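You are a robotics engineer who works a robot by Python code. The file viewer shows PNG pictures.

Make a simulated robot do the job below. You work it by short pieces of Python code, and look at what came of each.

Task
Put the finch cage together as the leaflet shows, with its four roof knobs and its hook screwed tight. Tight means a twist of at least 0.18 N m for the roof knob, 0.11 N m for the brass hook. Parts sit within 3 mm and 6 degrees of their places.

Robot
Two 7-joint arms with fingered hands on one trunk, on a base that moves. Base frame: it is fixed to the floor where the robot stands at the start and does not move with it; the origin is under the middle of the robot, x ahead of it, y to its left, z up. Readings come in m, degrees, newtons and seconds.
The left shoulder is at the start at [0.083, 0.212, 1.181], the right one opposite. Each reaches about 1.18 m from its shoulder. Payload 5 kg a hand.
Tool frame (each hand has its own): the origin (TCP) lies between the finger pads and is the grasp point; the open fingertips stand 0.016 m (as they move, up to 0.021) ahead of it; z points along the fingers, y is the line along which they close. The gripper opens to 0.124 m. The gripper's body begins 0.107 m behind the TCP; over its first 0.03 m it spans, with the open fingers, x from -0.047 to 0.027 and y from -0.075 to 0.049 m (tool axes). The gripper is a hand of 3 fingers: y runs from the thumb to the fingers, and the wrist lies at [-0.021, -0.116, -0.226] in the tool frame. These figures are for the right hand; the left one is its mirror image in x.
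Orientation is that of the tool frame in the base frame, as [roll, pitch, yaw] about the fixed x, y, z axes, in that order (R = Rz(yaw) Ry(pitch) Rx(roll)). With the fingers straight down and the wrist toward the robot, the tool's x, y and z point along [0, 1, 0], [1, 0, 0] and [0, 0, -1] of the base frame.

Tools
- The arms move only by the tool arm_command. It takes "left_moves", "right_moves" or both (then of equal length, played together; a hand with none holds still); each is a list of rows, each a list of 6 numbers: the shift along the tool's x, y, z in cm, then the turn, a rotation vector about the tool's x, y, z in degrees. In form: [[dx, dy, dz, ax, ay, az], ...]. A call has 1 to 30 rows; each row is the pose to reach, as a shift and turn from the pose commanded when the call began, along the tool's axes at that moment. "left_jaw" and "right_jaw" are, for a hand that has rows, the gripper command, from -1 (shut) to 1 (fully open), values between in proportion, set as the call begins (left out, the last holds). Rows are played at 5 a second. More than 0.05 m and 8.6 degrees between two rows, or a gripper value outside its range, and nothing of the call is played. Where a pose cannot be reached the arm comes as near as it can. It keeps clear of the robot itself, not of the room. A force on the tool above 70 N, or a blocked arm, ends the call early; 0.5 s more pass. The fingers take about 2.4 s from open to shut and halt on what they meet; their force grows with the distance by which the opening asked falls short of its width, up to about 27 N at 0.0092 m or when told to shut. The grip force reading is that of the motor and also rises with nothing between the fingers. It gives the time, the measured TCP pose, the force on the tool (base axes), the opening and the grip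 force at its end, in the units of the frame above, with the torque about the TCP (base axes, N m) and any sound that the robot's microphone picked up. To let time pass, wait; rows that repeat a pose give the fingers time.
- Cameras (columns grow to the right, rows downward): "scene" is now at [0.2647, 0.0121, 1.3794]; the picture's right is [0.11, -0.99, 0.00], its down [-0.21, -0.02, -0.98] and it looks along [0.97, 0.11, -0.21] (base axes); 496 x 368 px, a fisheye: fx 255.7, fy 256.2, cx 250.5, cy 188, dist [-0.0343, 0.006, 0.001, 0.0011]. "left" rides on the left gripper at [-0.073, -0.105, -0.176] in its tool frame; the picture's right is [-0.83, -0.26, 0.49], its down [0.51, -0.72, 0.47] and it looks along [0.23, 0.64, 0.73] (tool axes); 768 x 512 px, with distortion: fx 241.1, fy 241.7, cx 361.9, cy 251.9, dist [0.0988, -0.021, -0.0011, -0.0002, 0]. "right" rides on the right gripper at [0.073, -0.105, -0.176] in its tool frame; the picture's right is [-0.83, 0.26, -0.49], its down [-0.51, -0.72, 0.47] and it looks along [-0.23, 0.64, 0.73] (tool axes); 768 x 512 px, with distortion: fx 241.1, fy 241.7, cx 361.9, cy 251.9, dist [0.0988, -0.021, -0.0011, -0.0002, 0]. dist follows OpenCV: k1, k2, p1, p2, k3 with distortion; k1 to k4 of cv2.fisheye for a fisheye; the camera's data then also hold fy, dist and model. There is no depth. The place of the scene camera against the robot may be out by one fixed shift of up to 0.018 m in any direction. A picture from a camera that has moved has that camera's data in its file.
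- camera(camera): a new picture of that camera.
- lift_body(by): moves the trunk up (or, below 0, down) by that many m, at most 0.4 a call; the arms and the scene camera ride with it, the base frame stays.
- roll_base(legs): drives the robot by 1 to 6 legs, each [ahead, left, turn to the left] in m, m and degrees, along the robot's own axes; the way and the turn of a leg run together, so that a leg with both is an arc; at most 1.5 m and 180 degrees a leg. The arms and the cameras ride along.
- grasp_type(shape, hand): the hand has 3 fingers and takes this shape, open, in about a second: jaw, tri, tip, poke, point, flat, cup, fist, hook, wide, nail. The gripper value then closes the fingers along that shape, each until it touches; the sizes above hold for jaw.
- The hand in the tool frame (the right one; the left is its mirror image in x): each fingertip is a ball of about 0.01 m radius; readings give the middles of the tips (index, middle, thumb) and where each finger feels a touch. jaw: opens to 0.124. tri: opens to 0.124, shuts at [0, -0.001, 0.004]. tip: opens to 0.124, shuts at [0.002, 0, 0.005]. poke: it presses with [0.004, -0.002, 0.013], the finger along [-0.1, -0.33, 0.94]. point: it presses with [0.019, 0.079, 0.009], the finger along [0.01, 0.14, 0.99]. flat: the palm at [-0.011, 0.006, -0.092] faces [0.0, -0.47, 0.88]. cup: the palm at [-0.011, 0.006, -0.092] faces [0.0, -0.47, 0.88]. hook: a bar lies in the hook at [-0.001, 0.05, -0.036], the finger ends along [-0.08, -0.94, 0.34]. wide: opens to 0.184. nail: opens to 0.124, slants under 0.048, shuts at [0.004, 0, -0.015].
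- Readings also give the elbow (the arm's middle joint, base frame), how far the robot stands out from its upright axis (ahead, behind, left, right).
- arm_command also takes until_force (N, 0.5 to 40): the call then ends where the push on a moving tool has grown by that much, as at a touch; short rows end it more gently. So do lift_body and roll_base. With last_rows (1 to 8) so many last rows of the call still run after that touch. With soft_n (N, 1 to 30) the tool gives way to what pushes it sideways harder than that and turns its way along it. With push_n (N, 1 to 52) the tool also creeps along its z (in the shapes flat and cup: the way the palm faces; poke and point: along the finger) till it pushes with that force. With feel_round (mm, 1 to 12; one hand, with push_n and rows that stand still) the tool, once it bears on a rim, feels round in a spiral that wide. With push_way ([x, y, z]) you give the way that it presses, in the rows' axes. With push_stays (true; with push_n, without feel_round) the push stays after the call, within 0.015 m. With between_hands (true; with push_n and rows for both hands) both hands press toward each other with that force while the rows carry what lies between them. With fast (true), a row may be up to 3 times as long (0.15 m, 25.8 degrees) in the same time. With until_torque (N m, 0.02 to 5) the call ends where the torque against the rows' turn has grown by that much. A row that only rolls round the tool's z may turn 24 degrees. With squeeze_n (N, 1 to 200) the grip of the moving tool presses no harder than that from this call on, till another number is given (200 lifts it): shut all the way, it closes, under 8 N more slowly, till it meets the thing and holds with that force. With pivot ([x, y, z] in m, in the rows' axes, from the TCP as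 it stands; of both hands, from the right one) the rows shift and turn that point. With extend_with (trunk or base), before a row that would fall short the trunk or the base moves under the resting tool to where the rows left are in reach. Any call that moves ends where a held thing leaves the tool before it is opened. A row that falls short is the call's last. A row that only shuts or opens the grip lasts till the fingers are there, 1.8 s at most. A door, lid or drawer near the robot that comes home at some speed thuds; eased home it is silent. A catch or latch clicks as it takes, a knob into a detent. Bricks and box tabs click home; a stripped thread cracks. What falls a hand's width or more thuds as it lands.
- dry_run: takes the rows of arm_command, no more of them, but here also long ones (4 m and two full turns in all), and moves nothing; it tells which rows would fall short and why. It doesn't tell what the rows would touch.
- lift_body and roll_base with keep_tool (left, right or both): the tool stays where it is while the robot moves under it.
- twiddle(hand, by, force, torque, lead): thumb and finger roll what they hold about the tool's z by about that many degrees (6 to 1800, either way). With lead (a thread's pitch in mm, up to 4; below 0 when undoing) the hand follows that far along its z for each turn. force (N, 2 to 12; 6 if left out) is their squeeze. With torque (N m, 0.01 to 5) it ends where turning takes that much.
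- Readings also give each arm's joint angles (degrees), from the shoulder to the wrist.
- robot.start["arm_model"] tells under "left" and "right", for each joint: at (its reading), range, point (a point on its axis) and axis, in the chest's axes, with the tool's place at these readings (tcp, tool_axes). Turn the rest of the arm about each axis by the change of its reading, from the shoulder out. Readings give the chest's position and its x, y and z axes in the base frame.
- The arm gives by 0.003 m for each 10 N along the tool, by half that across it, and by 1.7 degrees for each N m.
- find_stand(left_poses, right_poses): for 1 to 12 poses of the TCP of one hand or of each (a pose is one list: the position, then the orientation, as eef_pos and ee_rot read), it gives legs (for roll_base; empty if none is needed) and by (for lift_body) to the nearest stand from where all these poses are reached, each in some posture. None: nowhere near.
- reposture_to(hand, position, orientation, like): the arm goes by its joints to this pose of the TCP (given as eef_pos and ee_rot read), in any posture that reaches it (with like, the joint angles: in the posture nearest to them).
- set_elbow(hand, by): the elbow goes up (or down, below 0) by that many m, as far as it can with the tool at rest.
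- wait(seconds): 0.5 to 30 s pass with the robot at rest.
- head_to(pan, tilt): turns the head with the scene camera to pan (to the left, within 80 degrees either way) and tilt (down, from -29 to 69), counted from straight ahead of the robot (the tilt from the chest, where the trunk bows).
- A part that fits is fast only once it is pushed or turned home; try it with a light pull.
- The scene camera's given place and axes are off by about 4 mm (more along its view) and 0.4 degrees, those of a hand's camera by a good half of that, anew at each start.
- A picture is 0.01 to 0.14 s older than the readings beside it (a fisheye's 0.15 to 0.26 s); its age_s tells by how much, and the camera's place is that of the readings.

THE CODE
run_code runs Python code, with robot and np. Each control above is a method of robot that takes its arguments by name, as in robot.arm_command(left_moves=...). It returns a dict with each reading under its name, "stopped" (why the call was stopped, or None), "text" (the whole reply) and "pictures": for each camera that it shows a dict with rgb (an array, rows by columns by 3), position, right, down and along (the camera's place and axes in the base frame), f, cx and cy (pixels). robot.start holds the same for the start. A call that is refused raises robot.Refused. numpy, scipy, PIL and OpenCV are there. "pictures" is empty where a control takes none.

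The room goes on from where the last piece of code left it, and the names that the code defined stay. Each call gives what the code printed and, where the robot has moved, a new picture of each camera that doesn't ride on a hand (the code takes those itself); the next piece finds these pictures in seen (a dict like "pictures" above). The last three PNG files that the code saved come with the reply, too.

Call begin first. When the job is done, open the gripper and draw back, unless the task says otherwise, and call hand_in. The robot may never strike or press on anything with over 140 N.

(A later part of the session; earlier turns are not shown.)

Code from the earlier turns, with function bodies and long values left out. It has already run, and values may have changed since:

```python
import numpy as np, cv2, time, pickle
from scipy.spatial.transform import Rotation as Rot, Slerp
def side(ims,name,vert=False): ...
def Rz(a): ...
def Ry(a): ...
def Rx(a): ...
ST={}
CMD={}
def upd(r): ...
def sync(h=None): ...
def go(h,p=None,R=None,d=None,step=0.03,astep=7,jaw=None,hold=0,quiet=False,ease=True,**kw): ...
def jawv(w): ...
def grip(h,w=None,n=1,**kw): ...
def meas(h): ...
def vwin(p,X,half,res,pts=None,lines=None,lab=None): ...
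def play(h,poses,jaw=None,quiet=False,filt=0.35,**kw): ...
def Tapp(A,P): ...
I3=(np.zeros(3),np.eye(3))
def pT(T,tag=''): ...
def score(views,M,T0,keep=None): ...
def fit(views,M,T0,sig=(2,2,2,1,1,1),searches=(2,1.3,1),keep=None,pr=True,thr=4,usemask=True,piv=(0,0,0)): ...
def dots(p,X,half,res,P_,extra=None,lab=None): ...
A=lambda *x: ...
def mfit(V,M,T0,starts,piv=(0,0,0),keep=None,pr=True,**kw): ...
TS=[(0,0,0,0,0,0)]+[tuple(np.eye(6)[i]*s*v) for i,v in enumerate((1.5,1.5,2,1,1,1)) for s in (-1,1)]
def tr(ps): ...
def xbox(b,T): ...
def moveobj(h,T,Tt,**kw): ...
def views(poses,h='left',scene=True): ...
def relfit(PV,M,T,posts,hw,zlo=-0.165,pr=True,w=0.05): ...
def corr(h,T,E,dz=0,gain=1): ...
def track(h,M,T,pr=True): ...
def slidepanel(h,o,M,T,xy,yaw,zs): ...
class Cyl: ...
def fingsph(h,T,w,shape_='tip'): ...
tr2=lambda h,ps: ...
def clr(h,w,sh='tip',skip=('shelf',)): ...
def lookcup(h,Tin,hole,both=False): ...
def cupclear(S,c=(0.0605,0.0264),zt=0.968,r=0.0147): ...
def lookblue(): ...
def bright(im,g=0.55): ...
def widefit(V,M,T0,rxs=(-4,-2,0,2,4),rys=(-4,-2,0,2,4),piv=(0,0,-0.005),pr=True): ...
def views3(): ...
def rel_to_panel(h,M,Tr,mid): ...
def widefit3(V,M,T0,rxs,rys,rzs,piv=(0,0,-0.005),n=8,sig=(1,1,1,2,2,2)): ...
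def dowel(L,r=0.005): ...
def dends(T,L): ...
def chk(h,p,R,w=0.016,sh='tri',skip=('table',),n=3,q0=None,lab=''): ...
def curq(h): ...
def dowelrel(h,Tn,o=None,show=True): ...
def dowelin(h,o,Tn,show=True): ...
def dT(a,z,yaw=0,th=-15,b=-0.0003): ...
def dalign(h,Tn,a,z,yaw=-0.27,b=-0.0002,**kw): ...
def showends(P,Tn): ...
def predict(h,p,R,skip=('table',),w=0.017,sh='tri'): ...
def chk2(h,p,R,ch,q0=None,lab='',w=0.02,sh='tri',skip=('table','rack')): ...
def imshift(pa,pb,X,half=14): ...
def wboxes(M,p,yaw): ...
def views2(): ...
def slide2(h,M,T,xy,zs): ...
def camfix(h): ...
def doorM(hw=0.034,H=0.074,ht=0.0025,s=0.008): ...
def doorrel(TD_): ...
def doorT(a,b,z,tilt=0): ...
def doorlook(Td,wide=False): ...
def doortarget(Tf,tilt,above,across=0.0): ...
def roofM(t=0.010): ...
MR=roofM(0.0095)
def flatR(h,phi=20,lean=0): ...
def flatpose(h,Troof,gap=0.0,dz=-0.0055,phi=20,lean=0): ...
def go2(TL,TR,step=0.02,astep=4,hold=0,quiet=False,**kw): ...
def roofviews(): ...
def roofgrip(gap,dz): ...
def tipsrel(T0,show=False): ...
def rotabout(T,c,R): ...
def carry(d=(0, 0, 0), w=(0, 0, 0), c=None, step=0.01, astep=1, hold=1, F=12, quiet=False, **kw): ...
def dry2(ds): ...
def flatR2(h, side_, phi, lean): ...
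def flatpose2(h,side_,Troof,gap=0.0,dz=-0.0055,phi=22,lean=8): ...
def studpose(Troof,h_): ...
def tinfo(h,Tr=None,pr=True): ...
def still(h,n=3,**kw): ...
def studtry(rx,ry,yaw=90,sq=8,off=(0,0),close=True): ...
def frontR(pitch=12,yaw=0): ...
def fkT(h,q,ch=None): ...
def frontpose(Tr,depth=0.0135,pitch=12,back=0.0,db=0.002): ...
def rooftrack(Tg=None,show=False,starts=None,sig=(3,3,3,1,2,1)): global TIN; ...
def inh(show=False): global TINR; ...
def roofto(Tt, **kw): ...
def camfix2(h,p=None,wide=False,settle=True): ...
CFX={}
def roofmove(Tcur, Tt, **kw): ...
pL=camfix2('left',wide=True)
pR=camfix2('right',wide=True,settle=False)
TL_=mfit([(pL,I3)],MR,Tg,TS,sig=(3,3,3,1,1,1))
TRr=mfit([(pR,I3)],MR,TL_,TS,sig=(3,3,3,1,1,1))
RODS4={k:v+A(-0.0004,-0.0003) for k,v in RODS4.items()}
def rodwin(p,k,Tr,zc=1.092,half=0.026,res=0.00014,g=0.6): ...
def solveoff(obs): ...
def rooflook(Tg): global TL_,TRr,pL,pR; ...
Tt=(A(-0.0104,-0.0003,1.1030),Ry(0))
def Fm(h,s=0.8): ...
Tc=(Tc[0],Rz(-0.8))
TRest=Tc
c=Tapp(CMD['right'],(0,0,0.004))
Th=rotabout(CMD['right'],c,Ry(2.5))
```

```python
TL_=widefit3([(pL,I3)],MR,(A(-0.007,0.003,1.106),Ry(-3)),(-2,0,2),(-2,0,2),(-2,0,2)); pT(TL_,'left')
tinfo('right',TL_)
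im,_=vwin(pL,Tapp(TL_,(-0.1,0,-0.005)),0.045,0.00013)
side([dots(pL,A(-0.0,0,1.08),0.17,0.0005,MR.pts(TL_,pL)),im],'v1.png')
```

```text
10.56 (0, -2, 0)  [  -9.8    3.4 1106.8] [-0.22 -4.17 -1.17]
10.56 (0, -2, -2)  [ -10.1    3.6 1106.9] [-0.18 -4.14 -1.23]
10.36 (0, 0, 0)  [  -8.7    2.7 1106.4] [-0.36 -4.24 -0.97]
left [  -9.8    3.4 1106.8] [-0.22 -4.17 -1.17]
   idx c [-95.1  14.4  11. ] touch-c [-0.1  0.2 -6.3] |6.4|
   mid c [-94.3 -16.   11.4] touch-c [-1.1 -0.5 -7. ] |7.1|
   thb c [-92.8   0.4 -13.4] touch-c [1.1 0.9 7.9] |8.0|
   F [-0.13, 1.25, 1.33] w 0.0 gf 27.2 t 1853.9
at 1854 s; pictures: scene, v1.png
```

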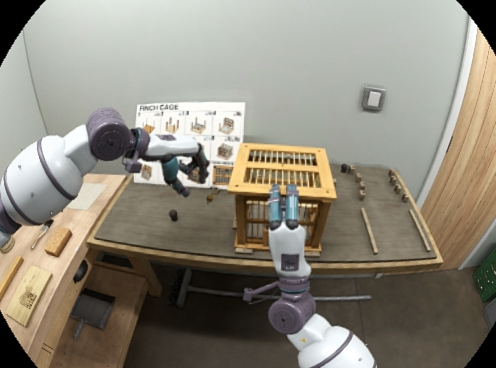

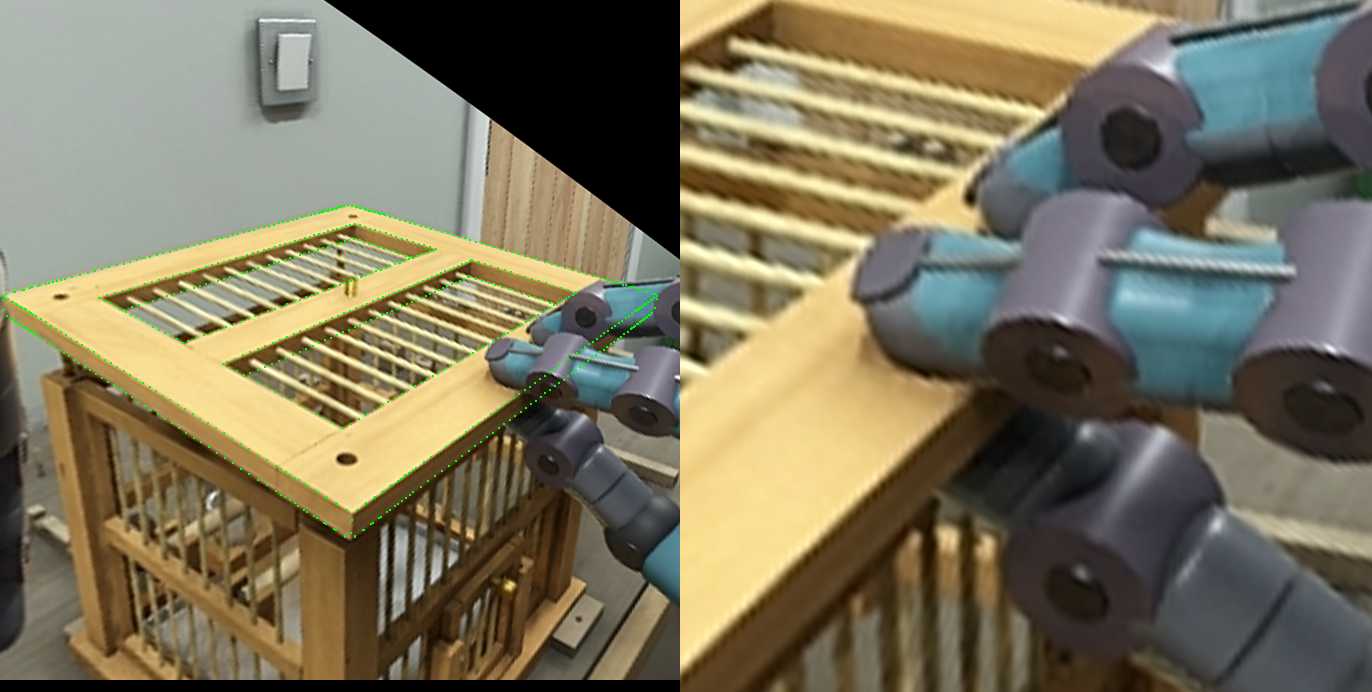

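```python
import io,contextlib
def quietly(f,*a,**k):
    with contextlib.redirect_stdout(io.StringIO()): return f(*a,**k)
def rooflook(Tg,wide=True):
    global pL,pR,TL_,TRr
    pL=camfix2('left'); CFX['right']=(A(0.0027,-0.0013,0.0018),np.eye(3)); pR=camfix2('right',settle=False,wide=True)
    TL_=quietly(widefit3,[(pL,I3)],MR,Tg,(-1.5,0,1.5),(-3,-1.5,0,1.5,3),(-1.5,0,1.5),n=5); pT(TL_,'left sc %.1f'%score([(pL,I3)],MR,TL_))
    TRr=fit([(pR,I3)],MR,TL_,sig=(3,3,3,1,1,1),searches=(3,2,1.3,1),pr=False); pT(TRr,'right sc %.1f %.1f'%(pR['sc'],score([(pR,I3)],MR,TRr)))
    side([rodwin(pL,'BL',TL_),rodwin(pL,'FL',TL_),rodwin(pR,'FL',TRr),rodwin(pR,'FR',TRr)],'v1.png')
go('right',d=A(0,0,0.006),step=0.001,hold=1,filt=0,ease=False)
rooflook((A(-0.0098,0.003,1.107),Ry(-1)@Rz(-1.1))); o,r=tinfo('right',TL_); print(r['right_ft_torque'])
```

```text
R t=1855 p=[-0.1094  0.0031  1.1047] o=[-160.4  -75.   162. ] F=[-0.4 -0.  -1.3] T=[0.06 0.1  0.  ] w=0.0 g=27.3 elb=[-0.62 -0.32  0.83] |right_touch: [[0.0117, 0.0045, 0.0036], [-0.0142, 0.0029, 0.0034], [-0.0003, -0.0069, 0.0058]]
left sc 9.5 [  -7.6   -1.8 1105.6] [-2.54 -0.31 -0.89]
right sc 5.2 6.3 [  -9.6   -1.  1106.9] [-2.91  0.38 -1.07]
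   idx c [-99.4   8.9  12.1] touch-c [ 0.3  0.4 -6.6] |6.7|
   mid c [-98.8 -11.   10.9] touch-c [-0.4  0.5 -6.7] |6.8|
   thb c [-94.7   3.3 -13. ] touch-c [ 0.6 -0.9  7.8] |7.9|
   F [-0.11, 0.03, -1.6] w 0.0 gf 27.0 t 1856.4
[-0.03, 0.19, 0.01]
at 1856 s; pictures: scene, v1.png
```

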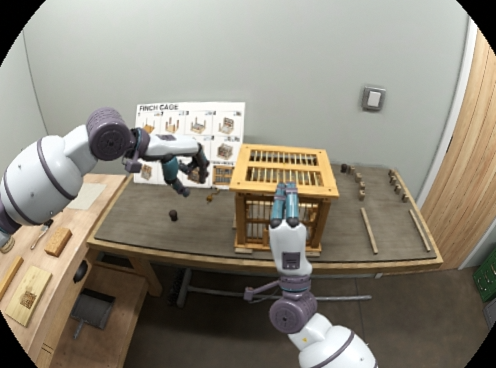

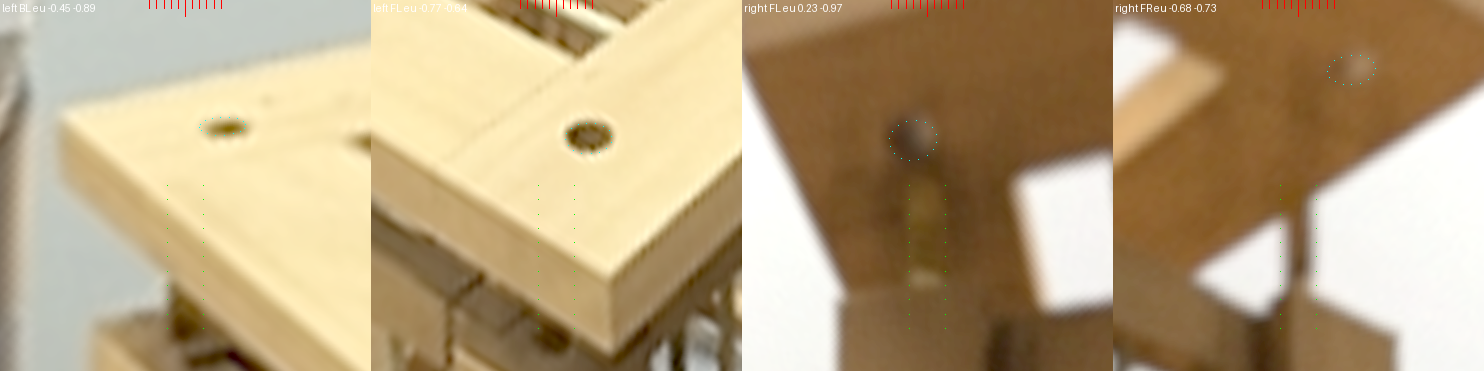

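```python
def Tavg(): return (0.5*(TL_[0]+TRr[0]),Rot.from_matrix([TL_[1],TRr[1]]).mean().as_matrix())
Tt=(A(-0.0004,-0.0003,1.1062),Ry(0.6))
roofmove(Tavg(),Tt,step=0.0012,astep=0.4,hold=1,filt=0,ease=False)
rooflook(Tt); o,r=tinfo('right',Tavg()); print(r['right_ft_torque'])
```

```text
R t=1859 p=[-0.1015  0.0037  1.1071] o=[-170.2  -75.8  172.3] F=[ 0.4  1.5 -0.9] T=[0.06 0.17 0.01] w=0.0 g=27.4 elb=[-0.62 -0.31  0.83] |right_touch: [[0.0113, 0.0036, 0.0043], [-0.0147, 0.0041, 0.0038], [0.001, -0.007, 0.0054]]
left sc 7.2 [   1.4   -1.9 1105.1] [-2.46 -0.7  -0.42]
right sc 5.5 4.0 [  -1.9   -0.2 1103.9] [-2.24 -1.42 -0.58]
   idx c [-99.5   6.7  16.1] touch-c [ 0.4  0.6 -6.2] |6.2|
   mid c [-98.5 -11.1  15.3] touch-c [ 0.4  1.3 -6.9] |7.0|
   thb c [-95.1   2.5  -8. ] touch-c [-0.2 -1.   7.8] |7.9|
   F [-0.1, -0.14, -1.71] w 0.0011 gf 26.5 t 1859.9
[-0.05, 0.11, 0.01]
at 1860 s; pictures: scene, v1.png
```

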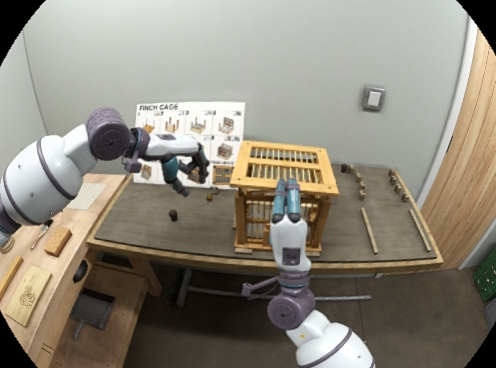

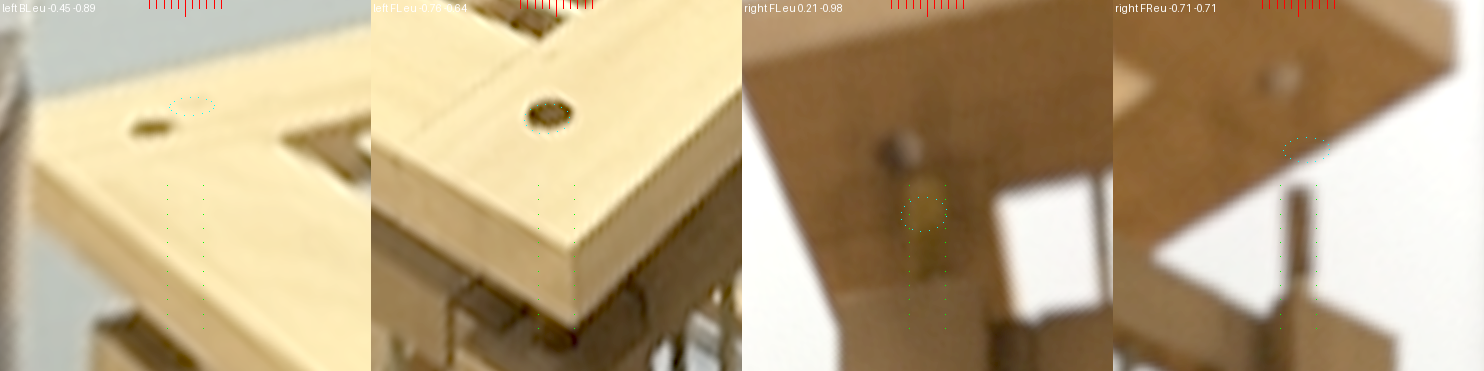

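```python
TL_=widefit3([(pL,I3)],MR,(A(0.0,0.003,1.108),Ry(1)@Rx(-3)),(-3,-1.5,0,1.5),(-2,0,2),(-1.5,0,1.5)); pT(TL_,'left')
TRr=mfit([(pR,I3)],MR,TL_,TS,sig=(3,3,3,1,1,1)); pT(TRr,'right')
tinfo('right',Tavg())
for k in RODS4: print(k,np.round((Tapp(Tavg(),(*RODS4[k],-0.0095))-A(*RODS4[k],1.092))*1000,1))
side([dots(pL,A(-0.0,0,1.08),0.17,0.0005,MR.pts(TL_,pL)),dots(pR,A(-0.085,0,1.08),0.14,0.00041,MR.pts(TRr,pR))],'v1.png')
```

```text
10.15 (0, 0, 0)  [  -1.6    4.8 1108.3] [-2.87  1.02  0.61]
10.14 (0, -2, 1.5)  [  -1.5    4.7 1108.2] [-2.86  1.    0.62]
10.13 (0, 0, 1.5)  [  -1.     4.4 1108. ] [-2.92  0.97  0.69]
left [  -1.6    4.8 1108.3] [-2.87  1.02  0.61]
score 6.72 fit n [(529, 668)] med px 0.15 d [-0.02 -0.01 -0.03] [-0.01  0.    0.01]
right [  -1.2    5.  1107.9] [-3.04  1.21  0.98]
   idx c [-98.6   3.2   8.7] touch-c [ 1.1  0.6 -5.5] |5.6|
   mid c [-98.1 -14.6   7.8] touch-c [ 0.2  0.8 -7.8] |7.8|
   thb c [-93.1  -0.8 -15.8] touch-c [-1.2 -0.6  8.3] |8.4|
   F [-0.06, -0.01, -1.79] w 0.0017 gf 27.0 t 1860.4
FL [-3.   3.1  3.1]
FR [-0.   3.4 13.4]
BL [-3.1  5.4 -0.2]
BR [-0.1  5.7 10.1]
at 1860 s; pictures: scene, v1.png
```

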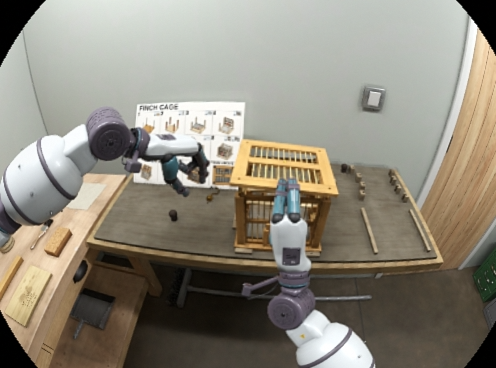

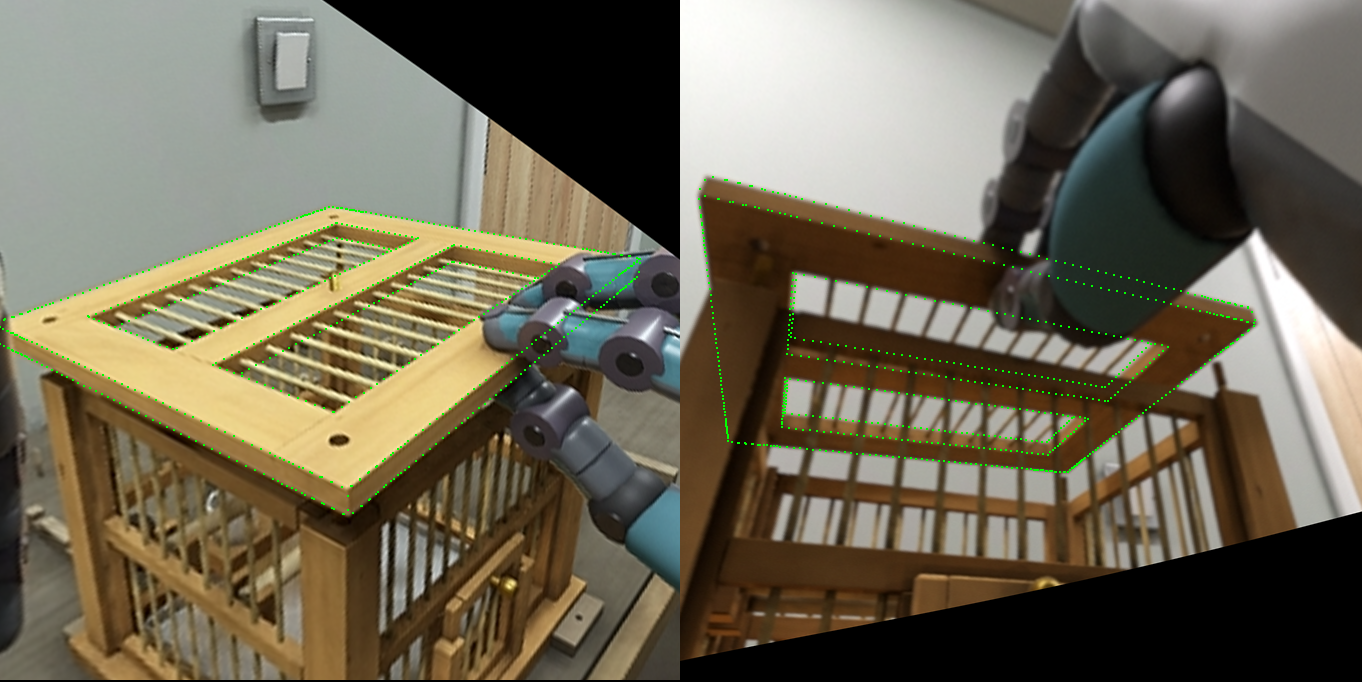

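```python
for i in range(4):
    go('right',d=A(-0.0005,0,-0.002),step=0.0007,filt=0,ease=False,quiet=True)
    F,Tq,r=Fm('right',0.5); print(np.round(meas('right')[0]*1000,1),np.round(F,2),np.round(Tq,2),r['right_touch'])
    if F[2]>-0.5: break
rooflook((A(-0.003,0.004,1.102),Rz(0.7)@Rx(-0.5))); tinfo('right',Tavg());
```

```text
[-100.3    2.7 1105.2] [-0.25  0.43 -1.64] [0.06 0.15 0.01] [[0.0076, 0.0041, 0.0042], [-0.0164, 0.0039, 0.003], [-0.0024, -0.0068, 0.006]]
[-100.6    3.9 1103.1] [-0.36  0.07 -1.63] [0.02 0.11 0.  ] [[0.0034, 0.0041, 0.0045], [-0.0175, 0.0037, 0.0026], [-0.0041, -0.0068, 0.0053]]
[-102.1    3.3 1100.5] [ 0.09 -0.02 -1.42] [ 0.01  0.14 -0.02] [[0.0044, 0.0042, 0.0043], [-0.0163, 0.0043, 0.0027], [-0.0037, -0.0068, 0.005]]
[-102.7    2.9 1098.5] [ 0.2   0.39 -0.82] [-0.02  0.14 -0.01] [[0.0039, 0.0041, 0.0042], [-0.0169, 0.0038, 0.0039], [-0.0031, -0.007, 0.0052]]
left sc 8.9 [  -4.9    6.  1103.4] [-1.2   0.13 -1.77]
right sc 5.3 5.3 [  -0.3    5.6 1103.9] [-0.75  0.01 -1.3 ]
   idx c [-97.9   6.8   8.1] touch-c [ 1.3  0.3 -7.2] |7.3|
   mid c [-97.7 -19.7   9.3] touch-c [ 1.8  0.1 -8.3] |8.5|
   thb c [-92.9  -6.8 -15.4] touch-c [-0.2  0.6  7.1] |7.1|
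   F [-0.4, -0.11, -0.95] w 0.0001 gf 26.4 t 1866.9
at 1867 s; pictures: scene, v1.png
```

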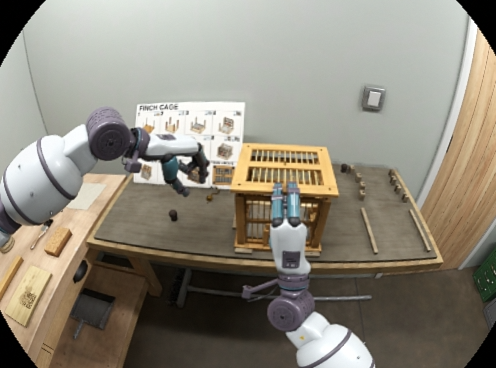

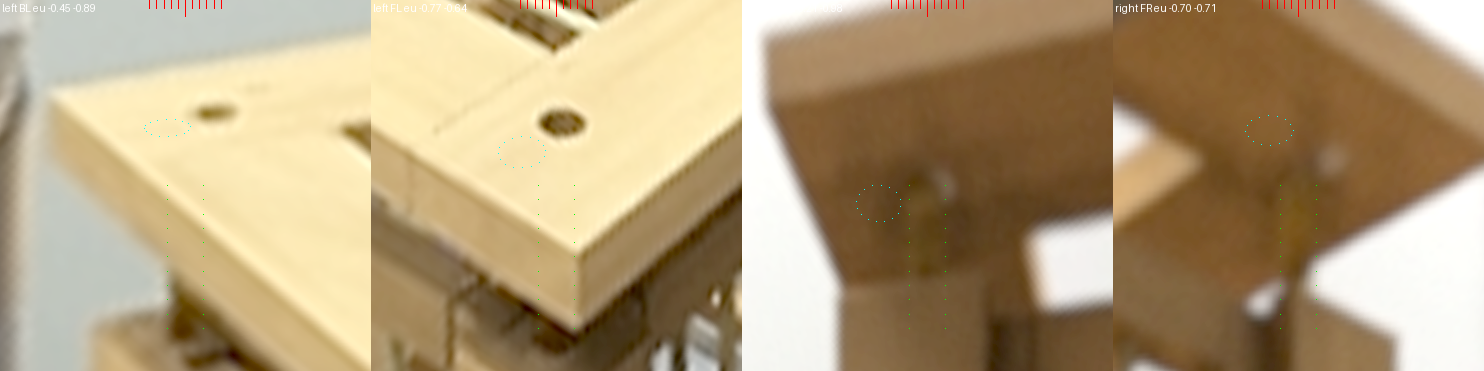

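```python
x=solveoff([('BL',pL,4.6),('FL',pL,1.0),('FL',pR,0.9),('FR',pR,4.5)])
go('right',d=A(-0.0025,0,-0.001),step=0.0007,filt=0,ease=False,quiet=True)
F,Tq,r=Fm('right',0.5); print(np.round(meas('right')[0]*1000,1),np.round(F,2),np.round(Tq,2),r['right_touch'])
grip('right',None,n=3,squeeze_n=6,quiet=True)
grip('right',0.011,n=3,quiet=True)
Tg=(A(-0.0055,-0.0033,1.1015),Rz(-1.4))
tinfo('right',Tg)
def rooflook(Tg):
    global pL,pR,TL_,TRr
    pL=camfix2('left'); CFX['right']=(A(0.0027,-0.0013,0.0018),np.eye(3)); pR=camfix2('right',settle=False,wide=True)
    best=None
    for da in (-0.004,0,0.004):
        for db in (-0.004,0,0.004):
            for yw in (-1.5,0,1.5):
                T_=fit([(pL,I3)],MR,(Tg[0]+A(da,db,0),Rz(yw)@Tg[1]),sig=(3,3,2,1,1,1),searches=(3,2,1.3,1),pr=False); s=score([(pL,I3)],MR,T_)
                if best is None or s>best[0]: best=(s,T_)
    TL_=best[1]; pT(TL_,'left sc %.1f'%best[0])
    TRr=fit([(pR,I3)],MR,TL_,sig=(3,3,3,1,1,1),searches=(3,2,1.3,1),pr=False); pT(TRr,'right sc %.1f %.1f'%(pR['sc'],score([(pR,I3)],MR,TRr)))
    side([rodwin(pL,'BL',TL_),rodwin(pL,'FL',TL_),rodwin(pR,'FL',TRr),rodwin(pR,'FR',TRr)],'v1.png')
rooflook(Tg)
```

```text
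dx,dy mm [-2.86 -3.01] yaw -1.35 res [ 0.1   0.03 -0.03 -0.11]
[-106.8    1.5 1097. ] [ 0.67 -0.66 -1.41] [ 0.01  0.11 -0.06] [[0.0084, 0.0044, 0.0041], [-0.0153, 0.0038, 0.0034], [-0.0002, -0.007, 0.005]]
   idx c [-101.5   11.6   11.4]
   thb c [-93.7   2.3 -19.4]
   F [-0.15, -0.01, -0.04] w 0.0102 gf 0.1 t 1872.1
left sc 9.8 [  -6.2   -4.4 1101.2] [-0.15 -0.19 -3.09]
right sc 5.0 6.4 [  -6.1   -3.7 1101.7] [-0.24 -0.02 -2.79]
at 1873 s; pictures: scene, v1.png
```

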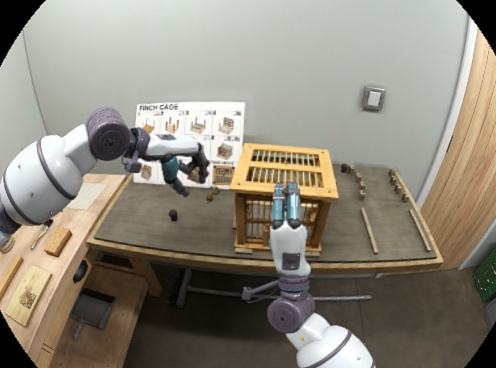

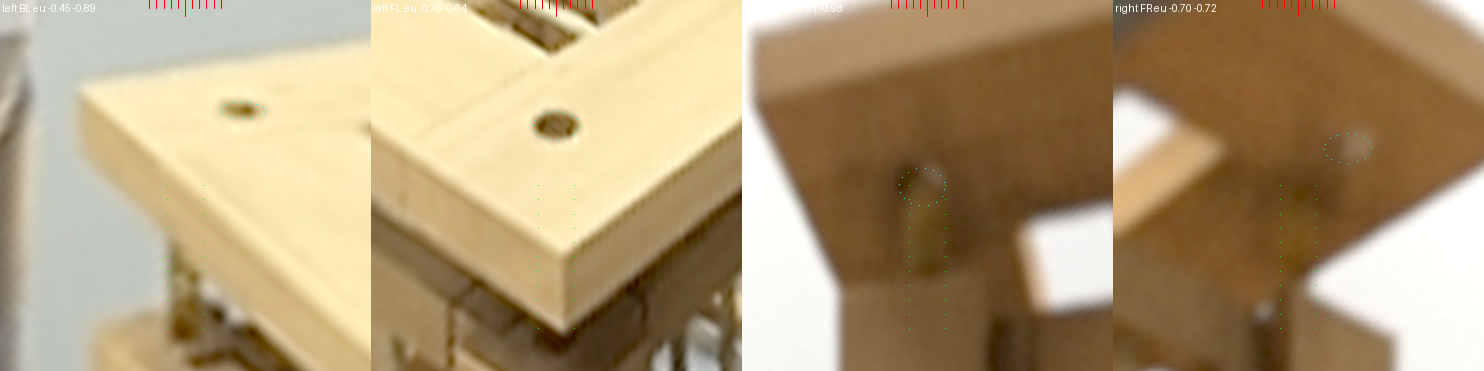

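```python
Tc=Tavg(); o,r=tinfo('right',pr=False); cth=o[2][0]
sync('right')
Rw=frontR(8,-1.5); D=Rw@CMD['right'][1].T
Th=rotabout(CMD['right'],cth,D); go('right',Th[0],Th[1],step=0.001,astep=1,hold=1,filt=0,ease=False); tinfo('right',Tc)
```

```text
R t=1875 p=[-0.1038  0.0019  1.0986] o=[179.3 -82.2 179.2] F=[ 0.3 -0.8  0.2] T=[ 0.02 -0.03 -0.02] w=0.0102 g=0.1 elb=[-0.64 -0.28  0.82]
   idx c [-95.5   9.1  13.3]
   thb c [-91.7   0.9 -18.6]
   F [-0.24, -0.37, 0.17] w 0.0102 gf 0.0 t 1875.5
at 1875 s; pictures: scene
```

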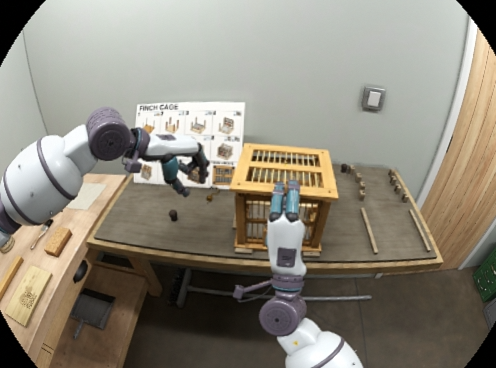

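```python
go('right',d=A(0,0,-0.0013),step=0.0007,filt=0,ease=False,quiet=True)
grip('right',None,n=3,squeeze_n=4,quiet=True)
rooflook(Tc); tinfo('right',Tavg())
def holes(T):
    print({k:np.round((Tapp(T,(*(RODS4[k]+A(0.0004,0.0003)),-0.0095))-A(*RODS4[k],1.092))*1000,1).tolist() for k in RODS4})
holes(Tavg())
```

```text
left sc 9.9 [  -6.6   -3.7 1101.4] [-1.04 -1.33 -3.05]
right sc 5.2 6.4 [  -6.5   -3.4 1101.5] [-1.25 -1.29 -2.62]
   idx c [-93.2   9.6   9.6] touch-c [-0.8 -0.4 -7.3] |7.4|
   mid c [-92.8 -15.9   9.8] touch-c [ 0.3  0.8 -8.2] |8.2|
   thb c [-91.8   0.9 -16.9] touch-c [-0.5 -0.1  9. ] |9.0|
   F [0.57, 0.41, -0.37] w 0.0061 gf 4.2 t 1878.3
{'FL': [-0.8, 0.6, -4.0], 'FR': [-10.8, 0.9, 0.0], 'BL': [-1.1, -7.8, -0.1], 'BR': [-11.0, -7.5, 3.9]}
at 1878 s; pictures: scene, v1.png
```

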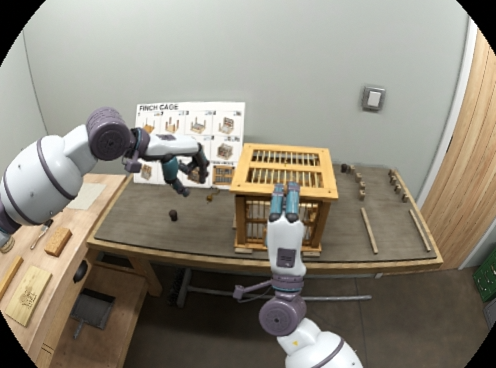

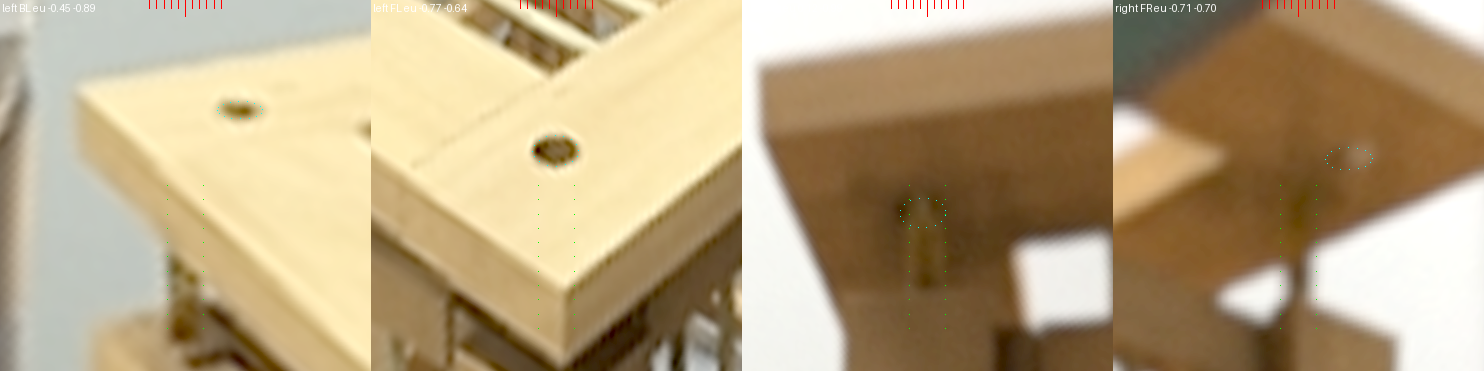

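```python
def swing(dpsi,k='FL',step=0.2):
    c=A(*RODS4[k],1.09); n=max(1,int(np.ceil(abs(dpsi)/step)))
    ps=[rotabout(CMD['right'],c,Rz(dpsi*(i+1)/n)) for i in range(n)]
    play('right',ps+[ps[-1]],filt=0)
    return c
Tc=Tavg(); c=swing(2.0)
rooflook(rotabout(Tc,c,Rz(2.0))); tinfo('right',Tavg()); holes(Tavg())
```

```text
R t=1881 p=[-0.1005  0.0025  1.098 ] o=[ 180.   -82.1 -179.3] F=[-0.3  0.1 -0.3] T=[ 0.01  0.01 -0.04] w=0.0061 g=4.1 elb=[-0.64 -0.29  0.82] |right_touch: [[0.0076, 0.0046, 0.0035], [-0.0159, 0.0043, 0.0046], [-0.0004, -0.0055, 0.0045]]
left sc 10.1 [  -3.7   -4.8 1101. ] [-0.94 -1.21 -2.61]
right sc 5.2 6.4 [  -4.1   -4.1 1101.7] [-0.99 -1.   -2.48]
   idx c [-93.6  13.2  10.6] touch-c [ 0.3 -1.7 -9.3] |9.4|
   mid c [-92.5 -13.3  10.1] touch-c [-0.5  0.5 -8.1] |8.1|
   thb c [-92.3   4.5 -16.6] touch-c [ 0.8 -1.   8.9] |9.0|
   F [-0.63, -0.86, -0.14] w 0.0055 gf 4.4 t 1881.6
{'FL': [1.2, -0.7, -3.5], 'FR': [-7.7, -0.4, -0.1], 'BL': [1.0, -8.2, -0.2], 'BR': [-7.9, -8.0, 3.1]}
at 1882 s; pictures: scene, v1.png
```

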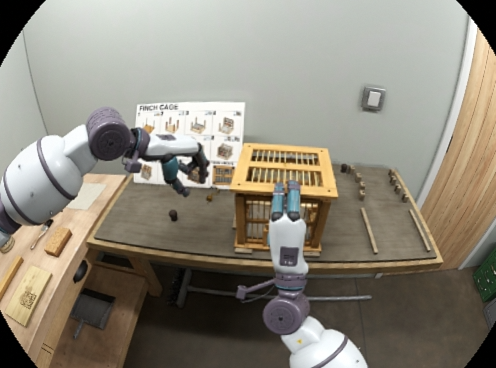

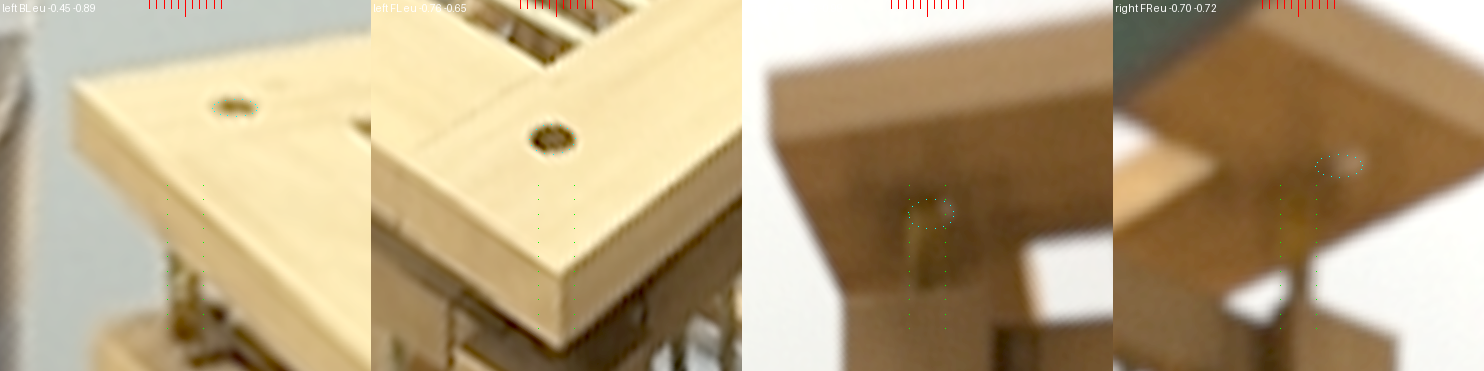

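```python
Tc=Tavg(); c=swing(1.4)
rooflook(rotabout(Tc,c,Rz(1.4))); tinfo('right',Tavg()); holes(Tavg())
```

```text
R t=1883 p=[-0.0974  0.0019  1.0972] o=[ 177.8  -82.  -176. ] F=[-1.5 -0.7  0.2] T=[-0.06  0.03 -0.08] w=0.0055 g=4.4 elb=[-0.63 -0.3   0.82] |right_touch: [[0.009, 0.0047, 0.0045], [-0.0164, 0.0044, 0.0043], [0.0013, -0.0062, 0.0047]]
left sc 10.3 [  -1.9   -1.2 1101.3] [-1.1  -1.42 -1.29]
right sc 5.0 6.1 [  -1.2   -0.9 1101.7] [-1.15 -1.14 -0.99]
   idx c [-92.7  10.9  10.7] touch-c [-0.  -1.7 -8.2] |8.4|
   mid c [-91.6 -14.7  10.8] touch-c [-0.1  0.6 -8.2] |8.3|
   thb c [-91.    2.2 -15.8] touch-c [0.1 0.1 8.3] |8.3|
   F [-1.29, -0.55, -0.36] w 0.0055 gf 4.0 t 1884.3
{'FL': [1.1, 0.7, -3.8], 'FR': [-2.9, 0.8, 0.1], 'BL': [1.0, -2.7, -0.0], 'BR': [-3.0, -2.6, 3.9]}
at 1884 s; pictures: scene, v1.png
```

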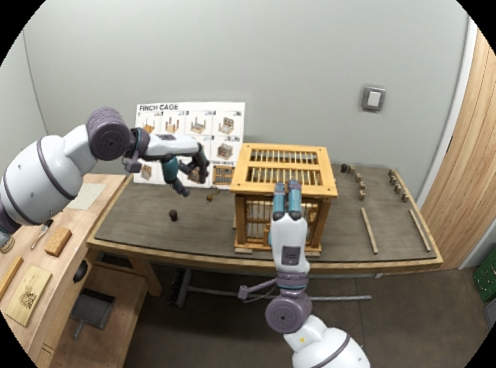

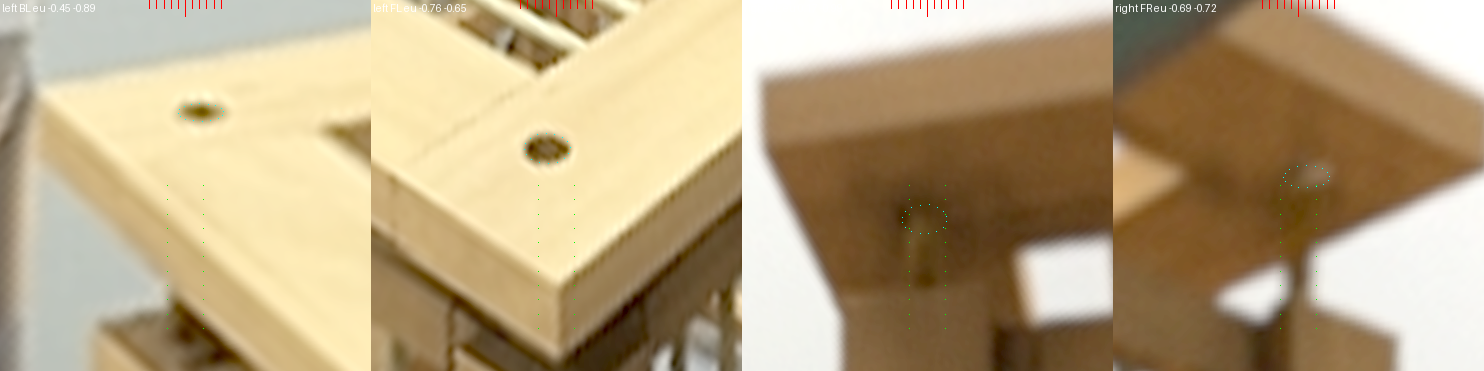

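```python
Tc=Tavg(); c=swing(0.7,step=0.1)
rooflook(rotabout(Tc,c,Rz(0.7))); tinfo('right',Tavg()); holes(Tavg())
```

```text
R t=1886 p=[-0.0964  0.002   1.0971] o=[ 177.8  -82.1 -175.5] F=[-1.5  0.9 -0.4] T=[-0.04 -0.01  0.01] w=0.0074 g=4.0 elb=[-0.63 -0.3   0.82] |right_touch: [[0.0078, 0.0041, 0.004], [-0.0151, 0.0047, 0.0044], [-0.0003, -0.0065, 0.0038]]
left sc 9.9 [  -1.7   -1.3 1101.2] [-1.04 -1.48 -1.05]
right sc 5.2 6.6 [  -1.    -0.9 1101.8] [-1.08 -1.05 -0.76]
   idx c [-92.   11.3  10.4] touch-c [-0.3 -1.5 -8. ] |8.2|
   mid c [-90.8 -12.7  11.1] touch-c [ 0.1  0.2 -8.2] |8.2|
   thb c [-90.7   2.5 -16.2] touch-c [0.2 0.5 8.3] |8.3|
   F [-1.18, 0.47, 0.45] w 0.0074 gf 4.1 t 1887.0
{'FL': [0.9, 0.3, -3.7], 'FR': [-2.3, 0.4, -0.0], 'BL': [0.9, -2.4, 0.0], 'BR': [-2.4, -2.3, 3.7]}
at 1887 s; pictures: scene, v1.png
```

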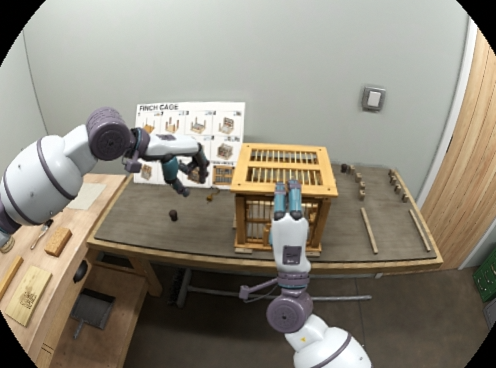

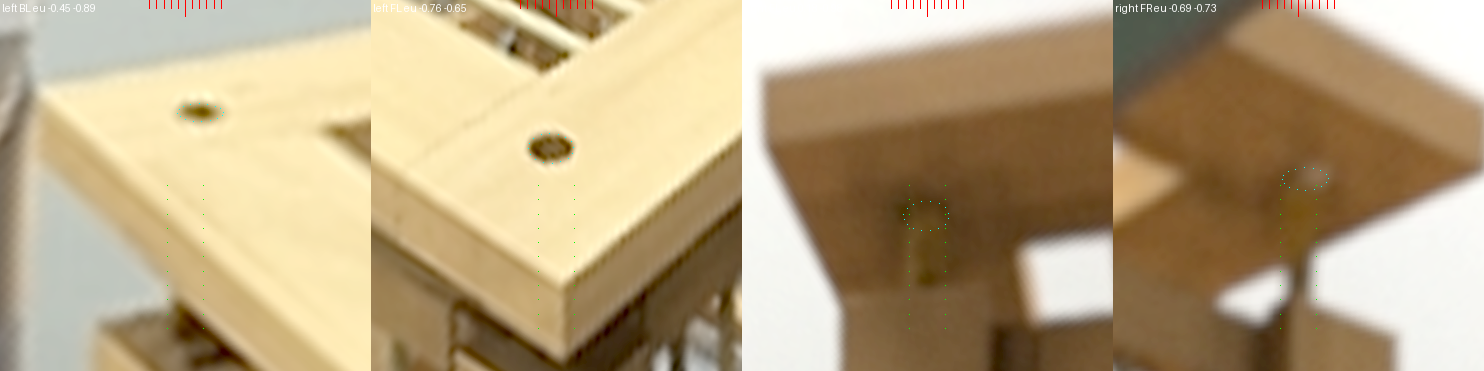

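```python
Tc=Tavg(); c=swing(0.7,step=0.1)
rooflook(rotabout(Tc,c,Rz(0.6))); tinfo('right',Tavg()); holes(Tavg())
```

```text
R t=1889 p=[-0.0954  0.0014  1.0973] o=[ 177.8  -82.2 -174.9] F=[-1.4 -0.2  0.1] T=[-0.01  0.07 -0.01] w=0.0052 g=4.3 elb=[-0.63 -0.31  0.83] |right_touch: [[0.0092, 0.0053, 0.0034], [-0.0154, 0.0045, 0.005], [0.0003, -0.0092, 0.005]]
left sc 6.0 [  -4.6    5.9 1105.2] [-0.01  0.28 -0.37]
right sc 4.7 3.7 [  -0.8    3.9 1106.2] [-0.31  1.4   0.51]
   idx c [-90.7   6.    4.5] touch-c [-1.  -0.5 -9.1] |9.1|
   mid c [-88.1 -19.3   3.7] touch-c [-0.8  0.7 -8.6] |8.7|
   thb c [-85.9  -2.3 -23.3] touch-c [ 0.  -0.9  5.5] |5.5|
   F [-1.2, -0.63, -0.26] w 0.0052 gf 3.5 t 1889.7
{'FL': [-2.6, 5.1, 5.2], 'FR': [-2.3, 5.1, 5.8], 'BL': [-2.6, 5.3, 2.7], 'BR': [-2.3, 5.3, 3.3]}
at 1890 s; pictures: scene, v1.png
```

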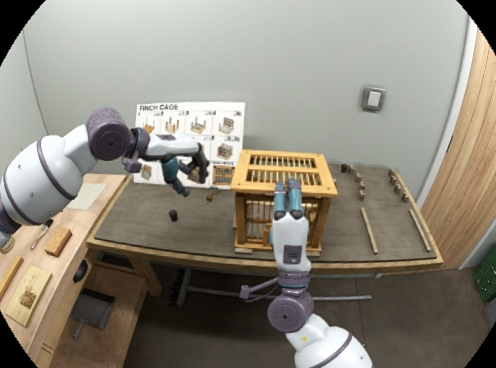

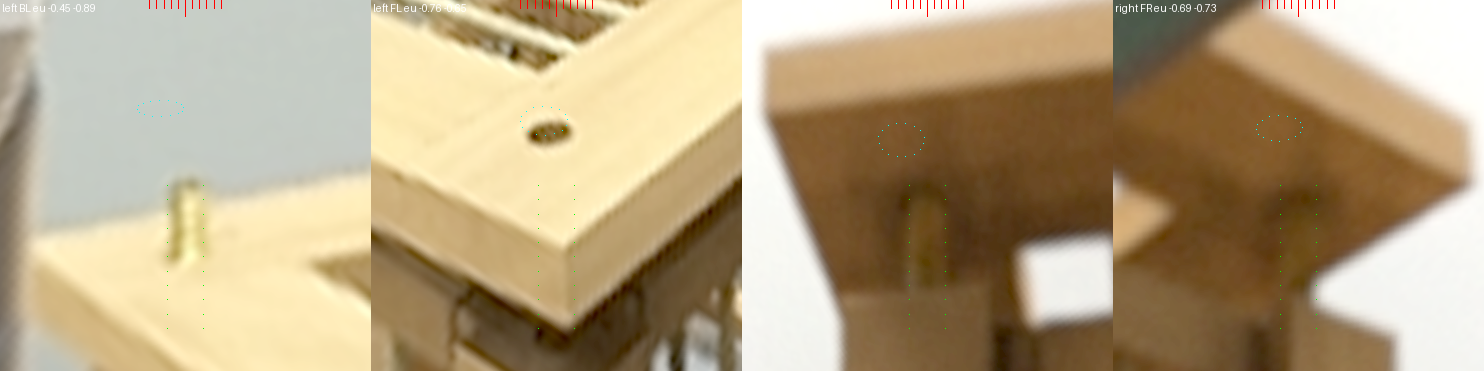

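```python
Tg=(A(0.0,0,1.0905),Ry(6.5))
TL_=widefit3([(pL,I3)],MR,Tg,(-1,0,1),(-1,0,1),(0,)); TRr=fit([(pR,I3)],MR,TL_,sig=(3,3,3,1,1,1),searches=(3,2,1.3,1),pr=False); pT(TRr,'right')
holes(TL_); holes(TRr); tinfo('right',Tavg())
a=side([rodwin(pL,'BL',TL_),rodwin(pL,'FL',TL_),rodwin(pR,'FL',TRr,g=0.45),rodwin(pR,'FR',TRr,g=0.45)],'v1.png')
side([dots(pL,A(-0.0,0,1.08),0.17,0.0005,MR.pts(TL_,pL)),bright(dots(pR,A(-0.085,0,1.08),0.14,0.00041,np.zeros((0,3))+A(0,0,0)[None] if False else MR.pts(TRr,pR)))],'v2.png')
```

```text
10.16 (1, 0, 0)  [   0.9   -0.5 1089.9] [0.15 5.56 0.02]
10.16 (0, -1, 0)  [   0.7   -0.5 1089.9] [ 0.16  5.57 -0.01]
10.16 (0, 0, 0)  [   0.9   -0.6 1089.9] [0.13 5.57 0.02]
right [   0.9    0.3 1090.2] [0.08 6.29 0.05]
{'FL': [0.7, -0.3, -3.1], 'FR': [0.7, -0.3, -3.6], 'BL': [-0.1, -0.2, -19.6], 'BR': [-0.1, -0.2, -20.1]}
{'FL': [0.7, 0.5, -1.8], 'FR': [0.9, 0.5, -2.1], 'BL': [-0.3, 0.7, -20.5], 'BR': [-0.1, 0.7, -20.7]}
   idx c [-96.   11.   11.6] touch-c [ 1.1 -0.3 -9.1] |9.2|
   mid c [-93.2 -14.3  11.2] touch-c [ 0.2  0.4 -8.3] |8.3|
   thb c [-88.7   2.6 -15.6] touch-c [-0.8 -1.2  5.1] |5.3|
   F [-1.02, -0.28, 0.12] w 0.0052 gf 4.2 t 1890.2
at 1890 s; pictures: scene, v1.png, v2.png
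```

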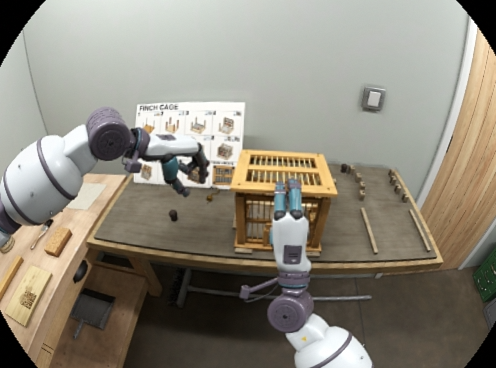

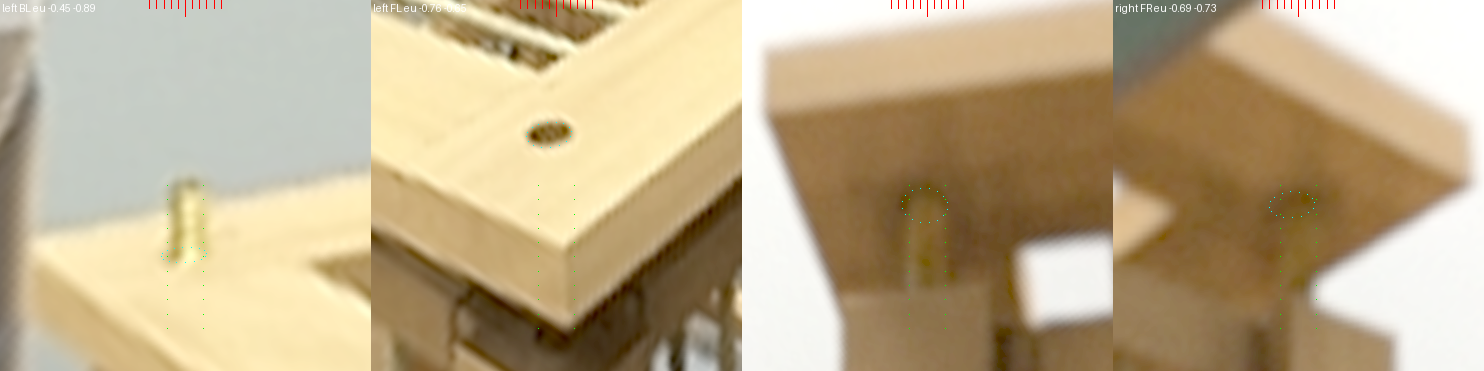

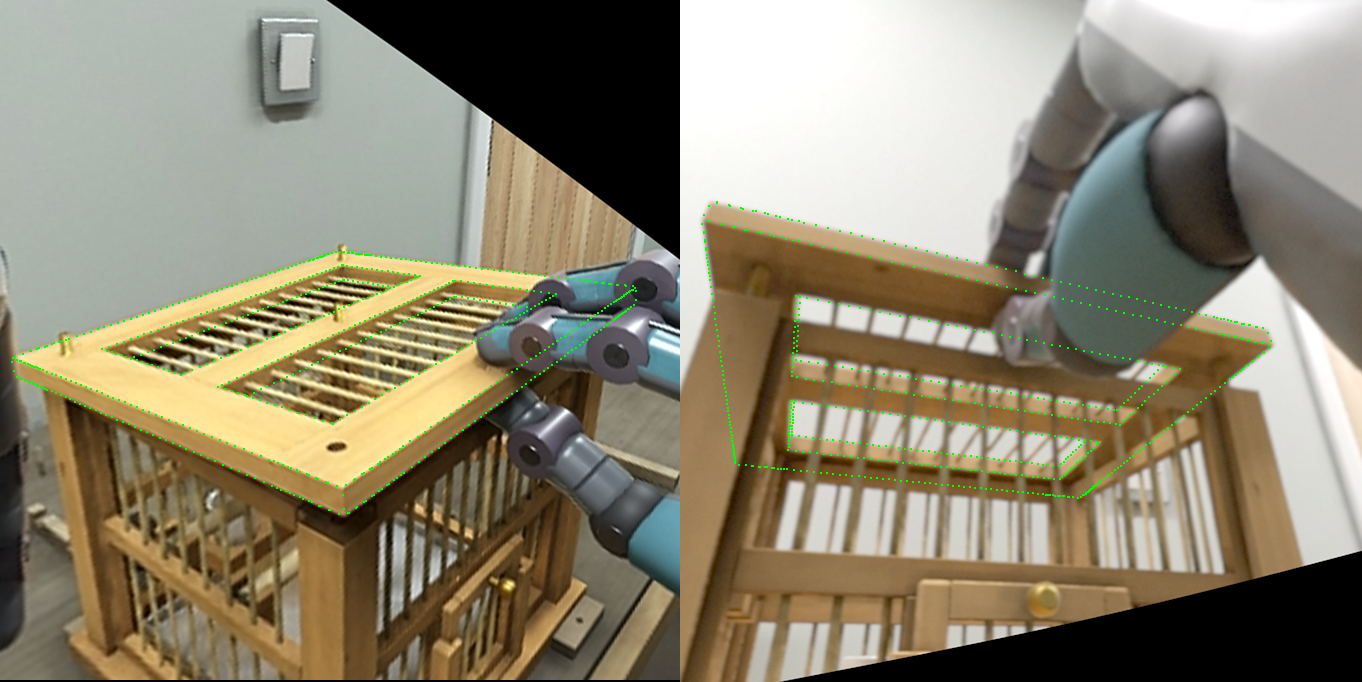

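```python
sync('right'); p0,R0=CMD['right']
offs=[(-0.7,1.5),(-1.5,2),(-2.5,1.7),(-4,0.8),(-5.5,-0.3),(-7,-1.4),(-8.5,-2.5),(-10,-3.6),(-12,-5),(-14,-6.4),(-16,-7.8),(-18,-9.2),(-20,-10.6),(-22,-12),(-24,-13),(-27,-14),(-30,-14),(-34,-14),(-38,-14)]
play('right',[(p0+A(a_/1000,0,z_/1000),R0) for a_,z_ in offs],jaw=jawv(0.012),filt=0)
print(ST.get('sound'),[k for k in ST if 'sound' in k or 'heard' in k])
rooflook((A(0,0,1.0802),np.eye(3))); holes(TL_); tinfo('right',TL_)
side([dots(pL,A(-0.0,0,1.08),0.17,0.0005,MR.pts(TL_,pL)),bright(dots(pR,A(-0.085,0,1.06),0.14,0.00041,MR.pts(TL_,pR)))],'v2.png')
```

```text
R t=1894 p=[-0.1344  0.0018  1.0845] o=[ 177.8  -82.2 -174.8] F=[ 0.5 -0.2 -0.2] T=[0.01 0.02 0.  ] w=0.0128 g=0.0 elb=[-0.65 -0.32  0.82]
None []
left sc 11.1 [  -0.2   -0.4 1080.6] [-0.03 -0.3  -0.14]
right sc 4.4 5.4 [   0.4    0.1 1080.3] [-0.19  0.17  0.35]
{'FL': [0.5, 0.1, -21.4], 'FR': [-0.0, 0.1, -21.3], 'BL': [0.5, -0.4, -20.5], 'BR': [-0.0, -0.4, -20.4]}
   idx c [-132.    11.1   21.5]
   thb c [-128.9    1.8  -11.3]
   F [-0.37, -0.38, -0.11] w 0.0128 gf 0.1 t 1895.4
at 1895 s; pictures: scene, v1.png, v2.png
```

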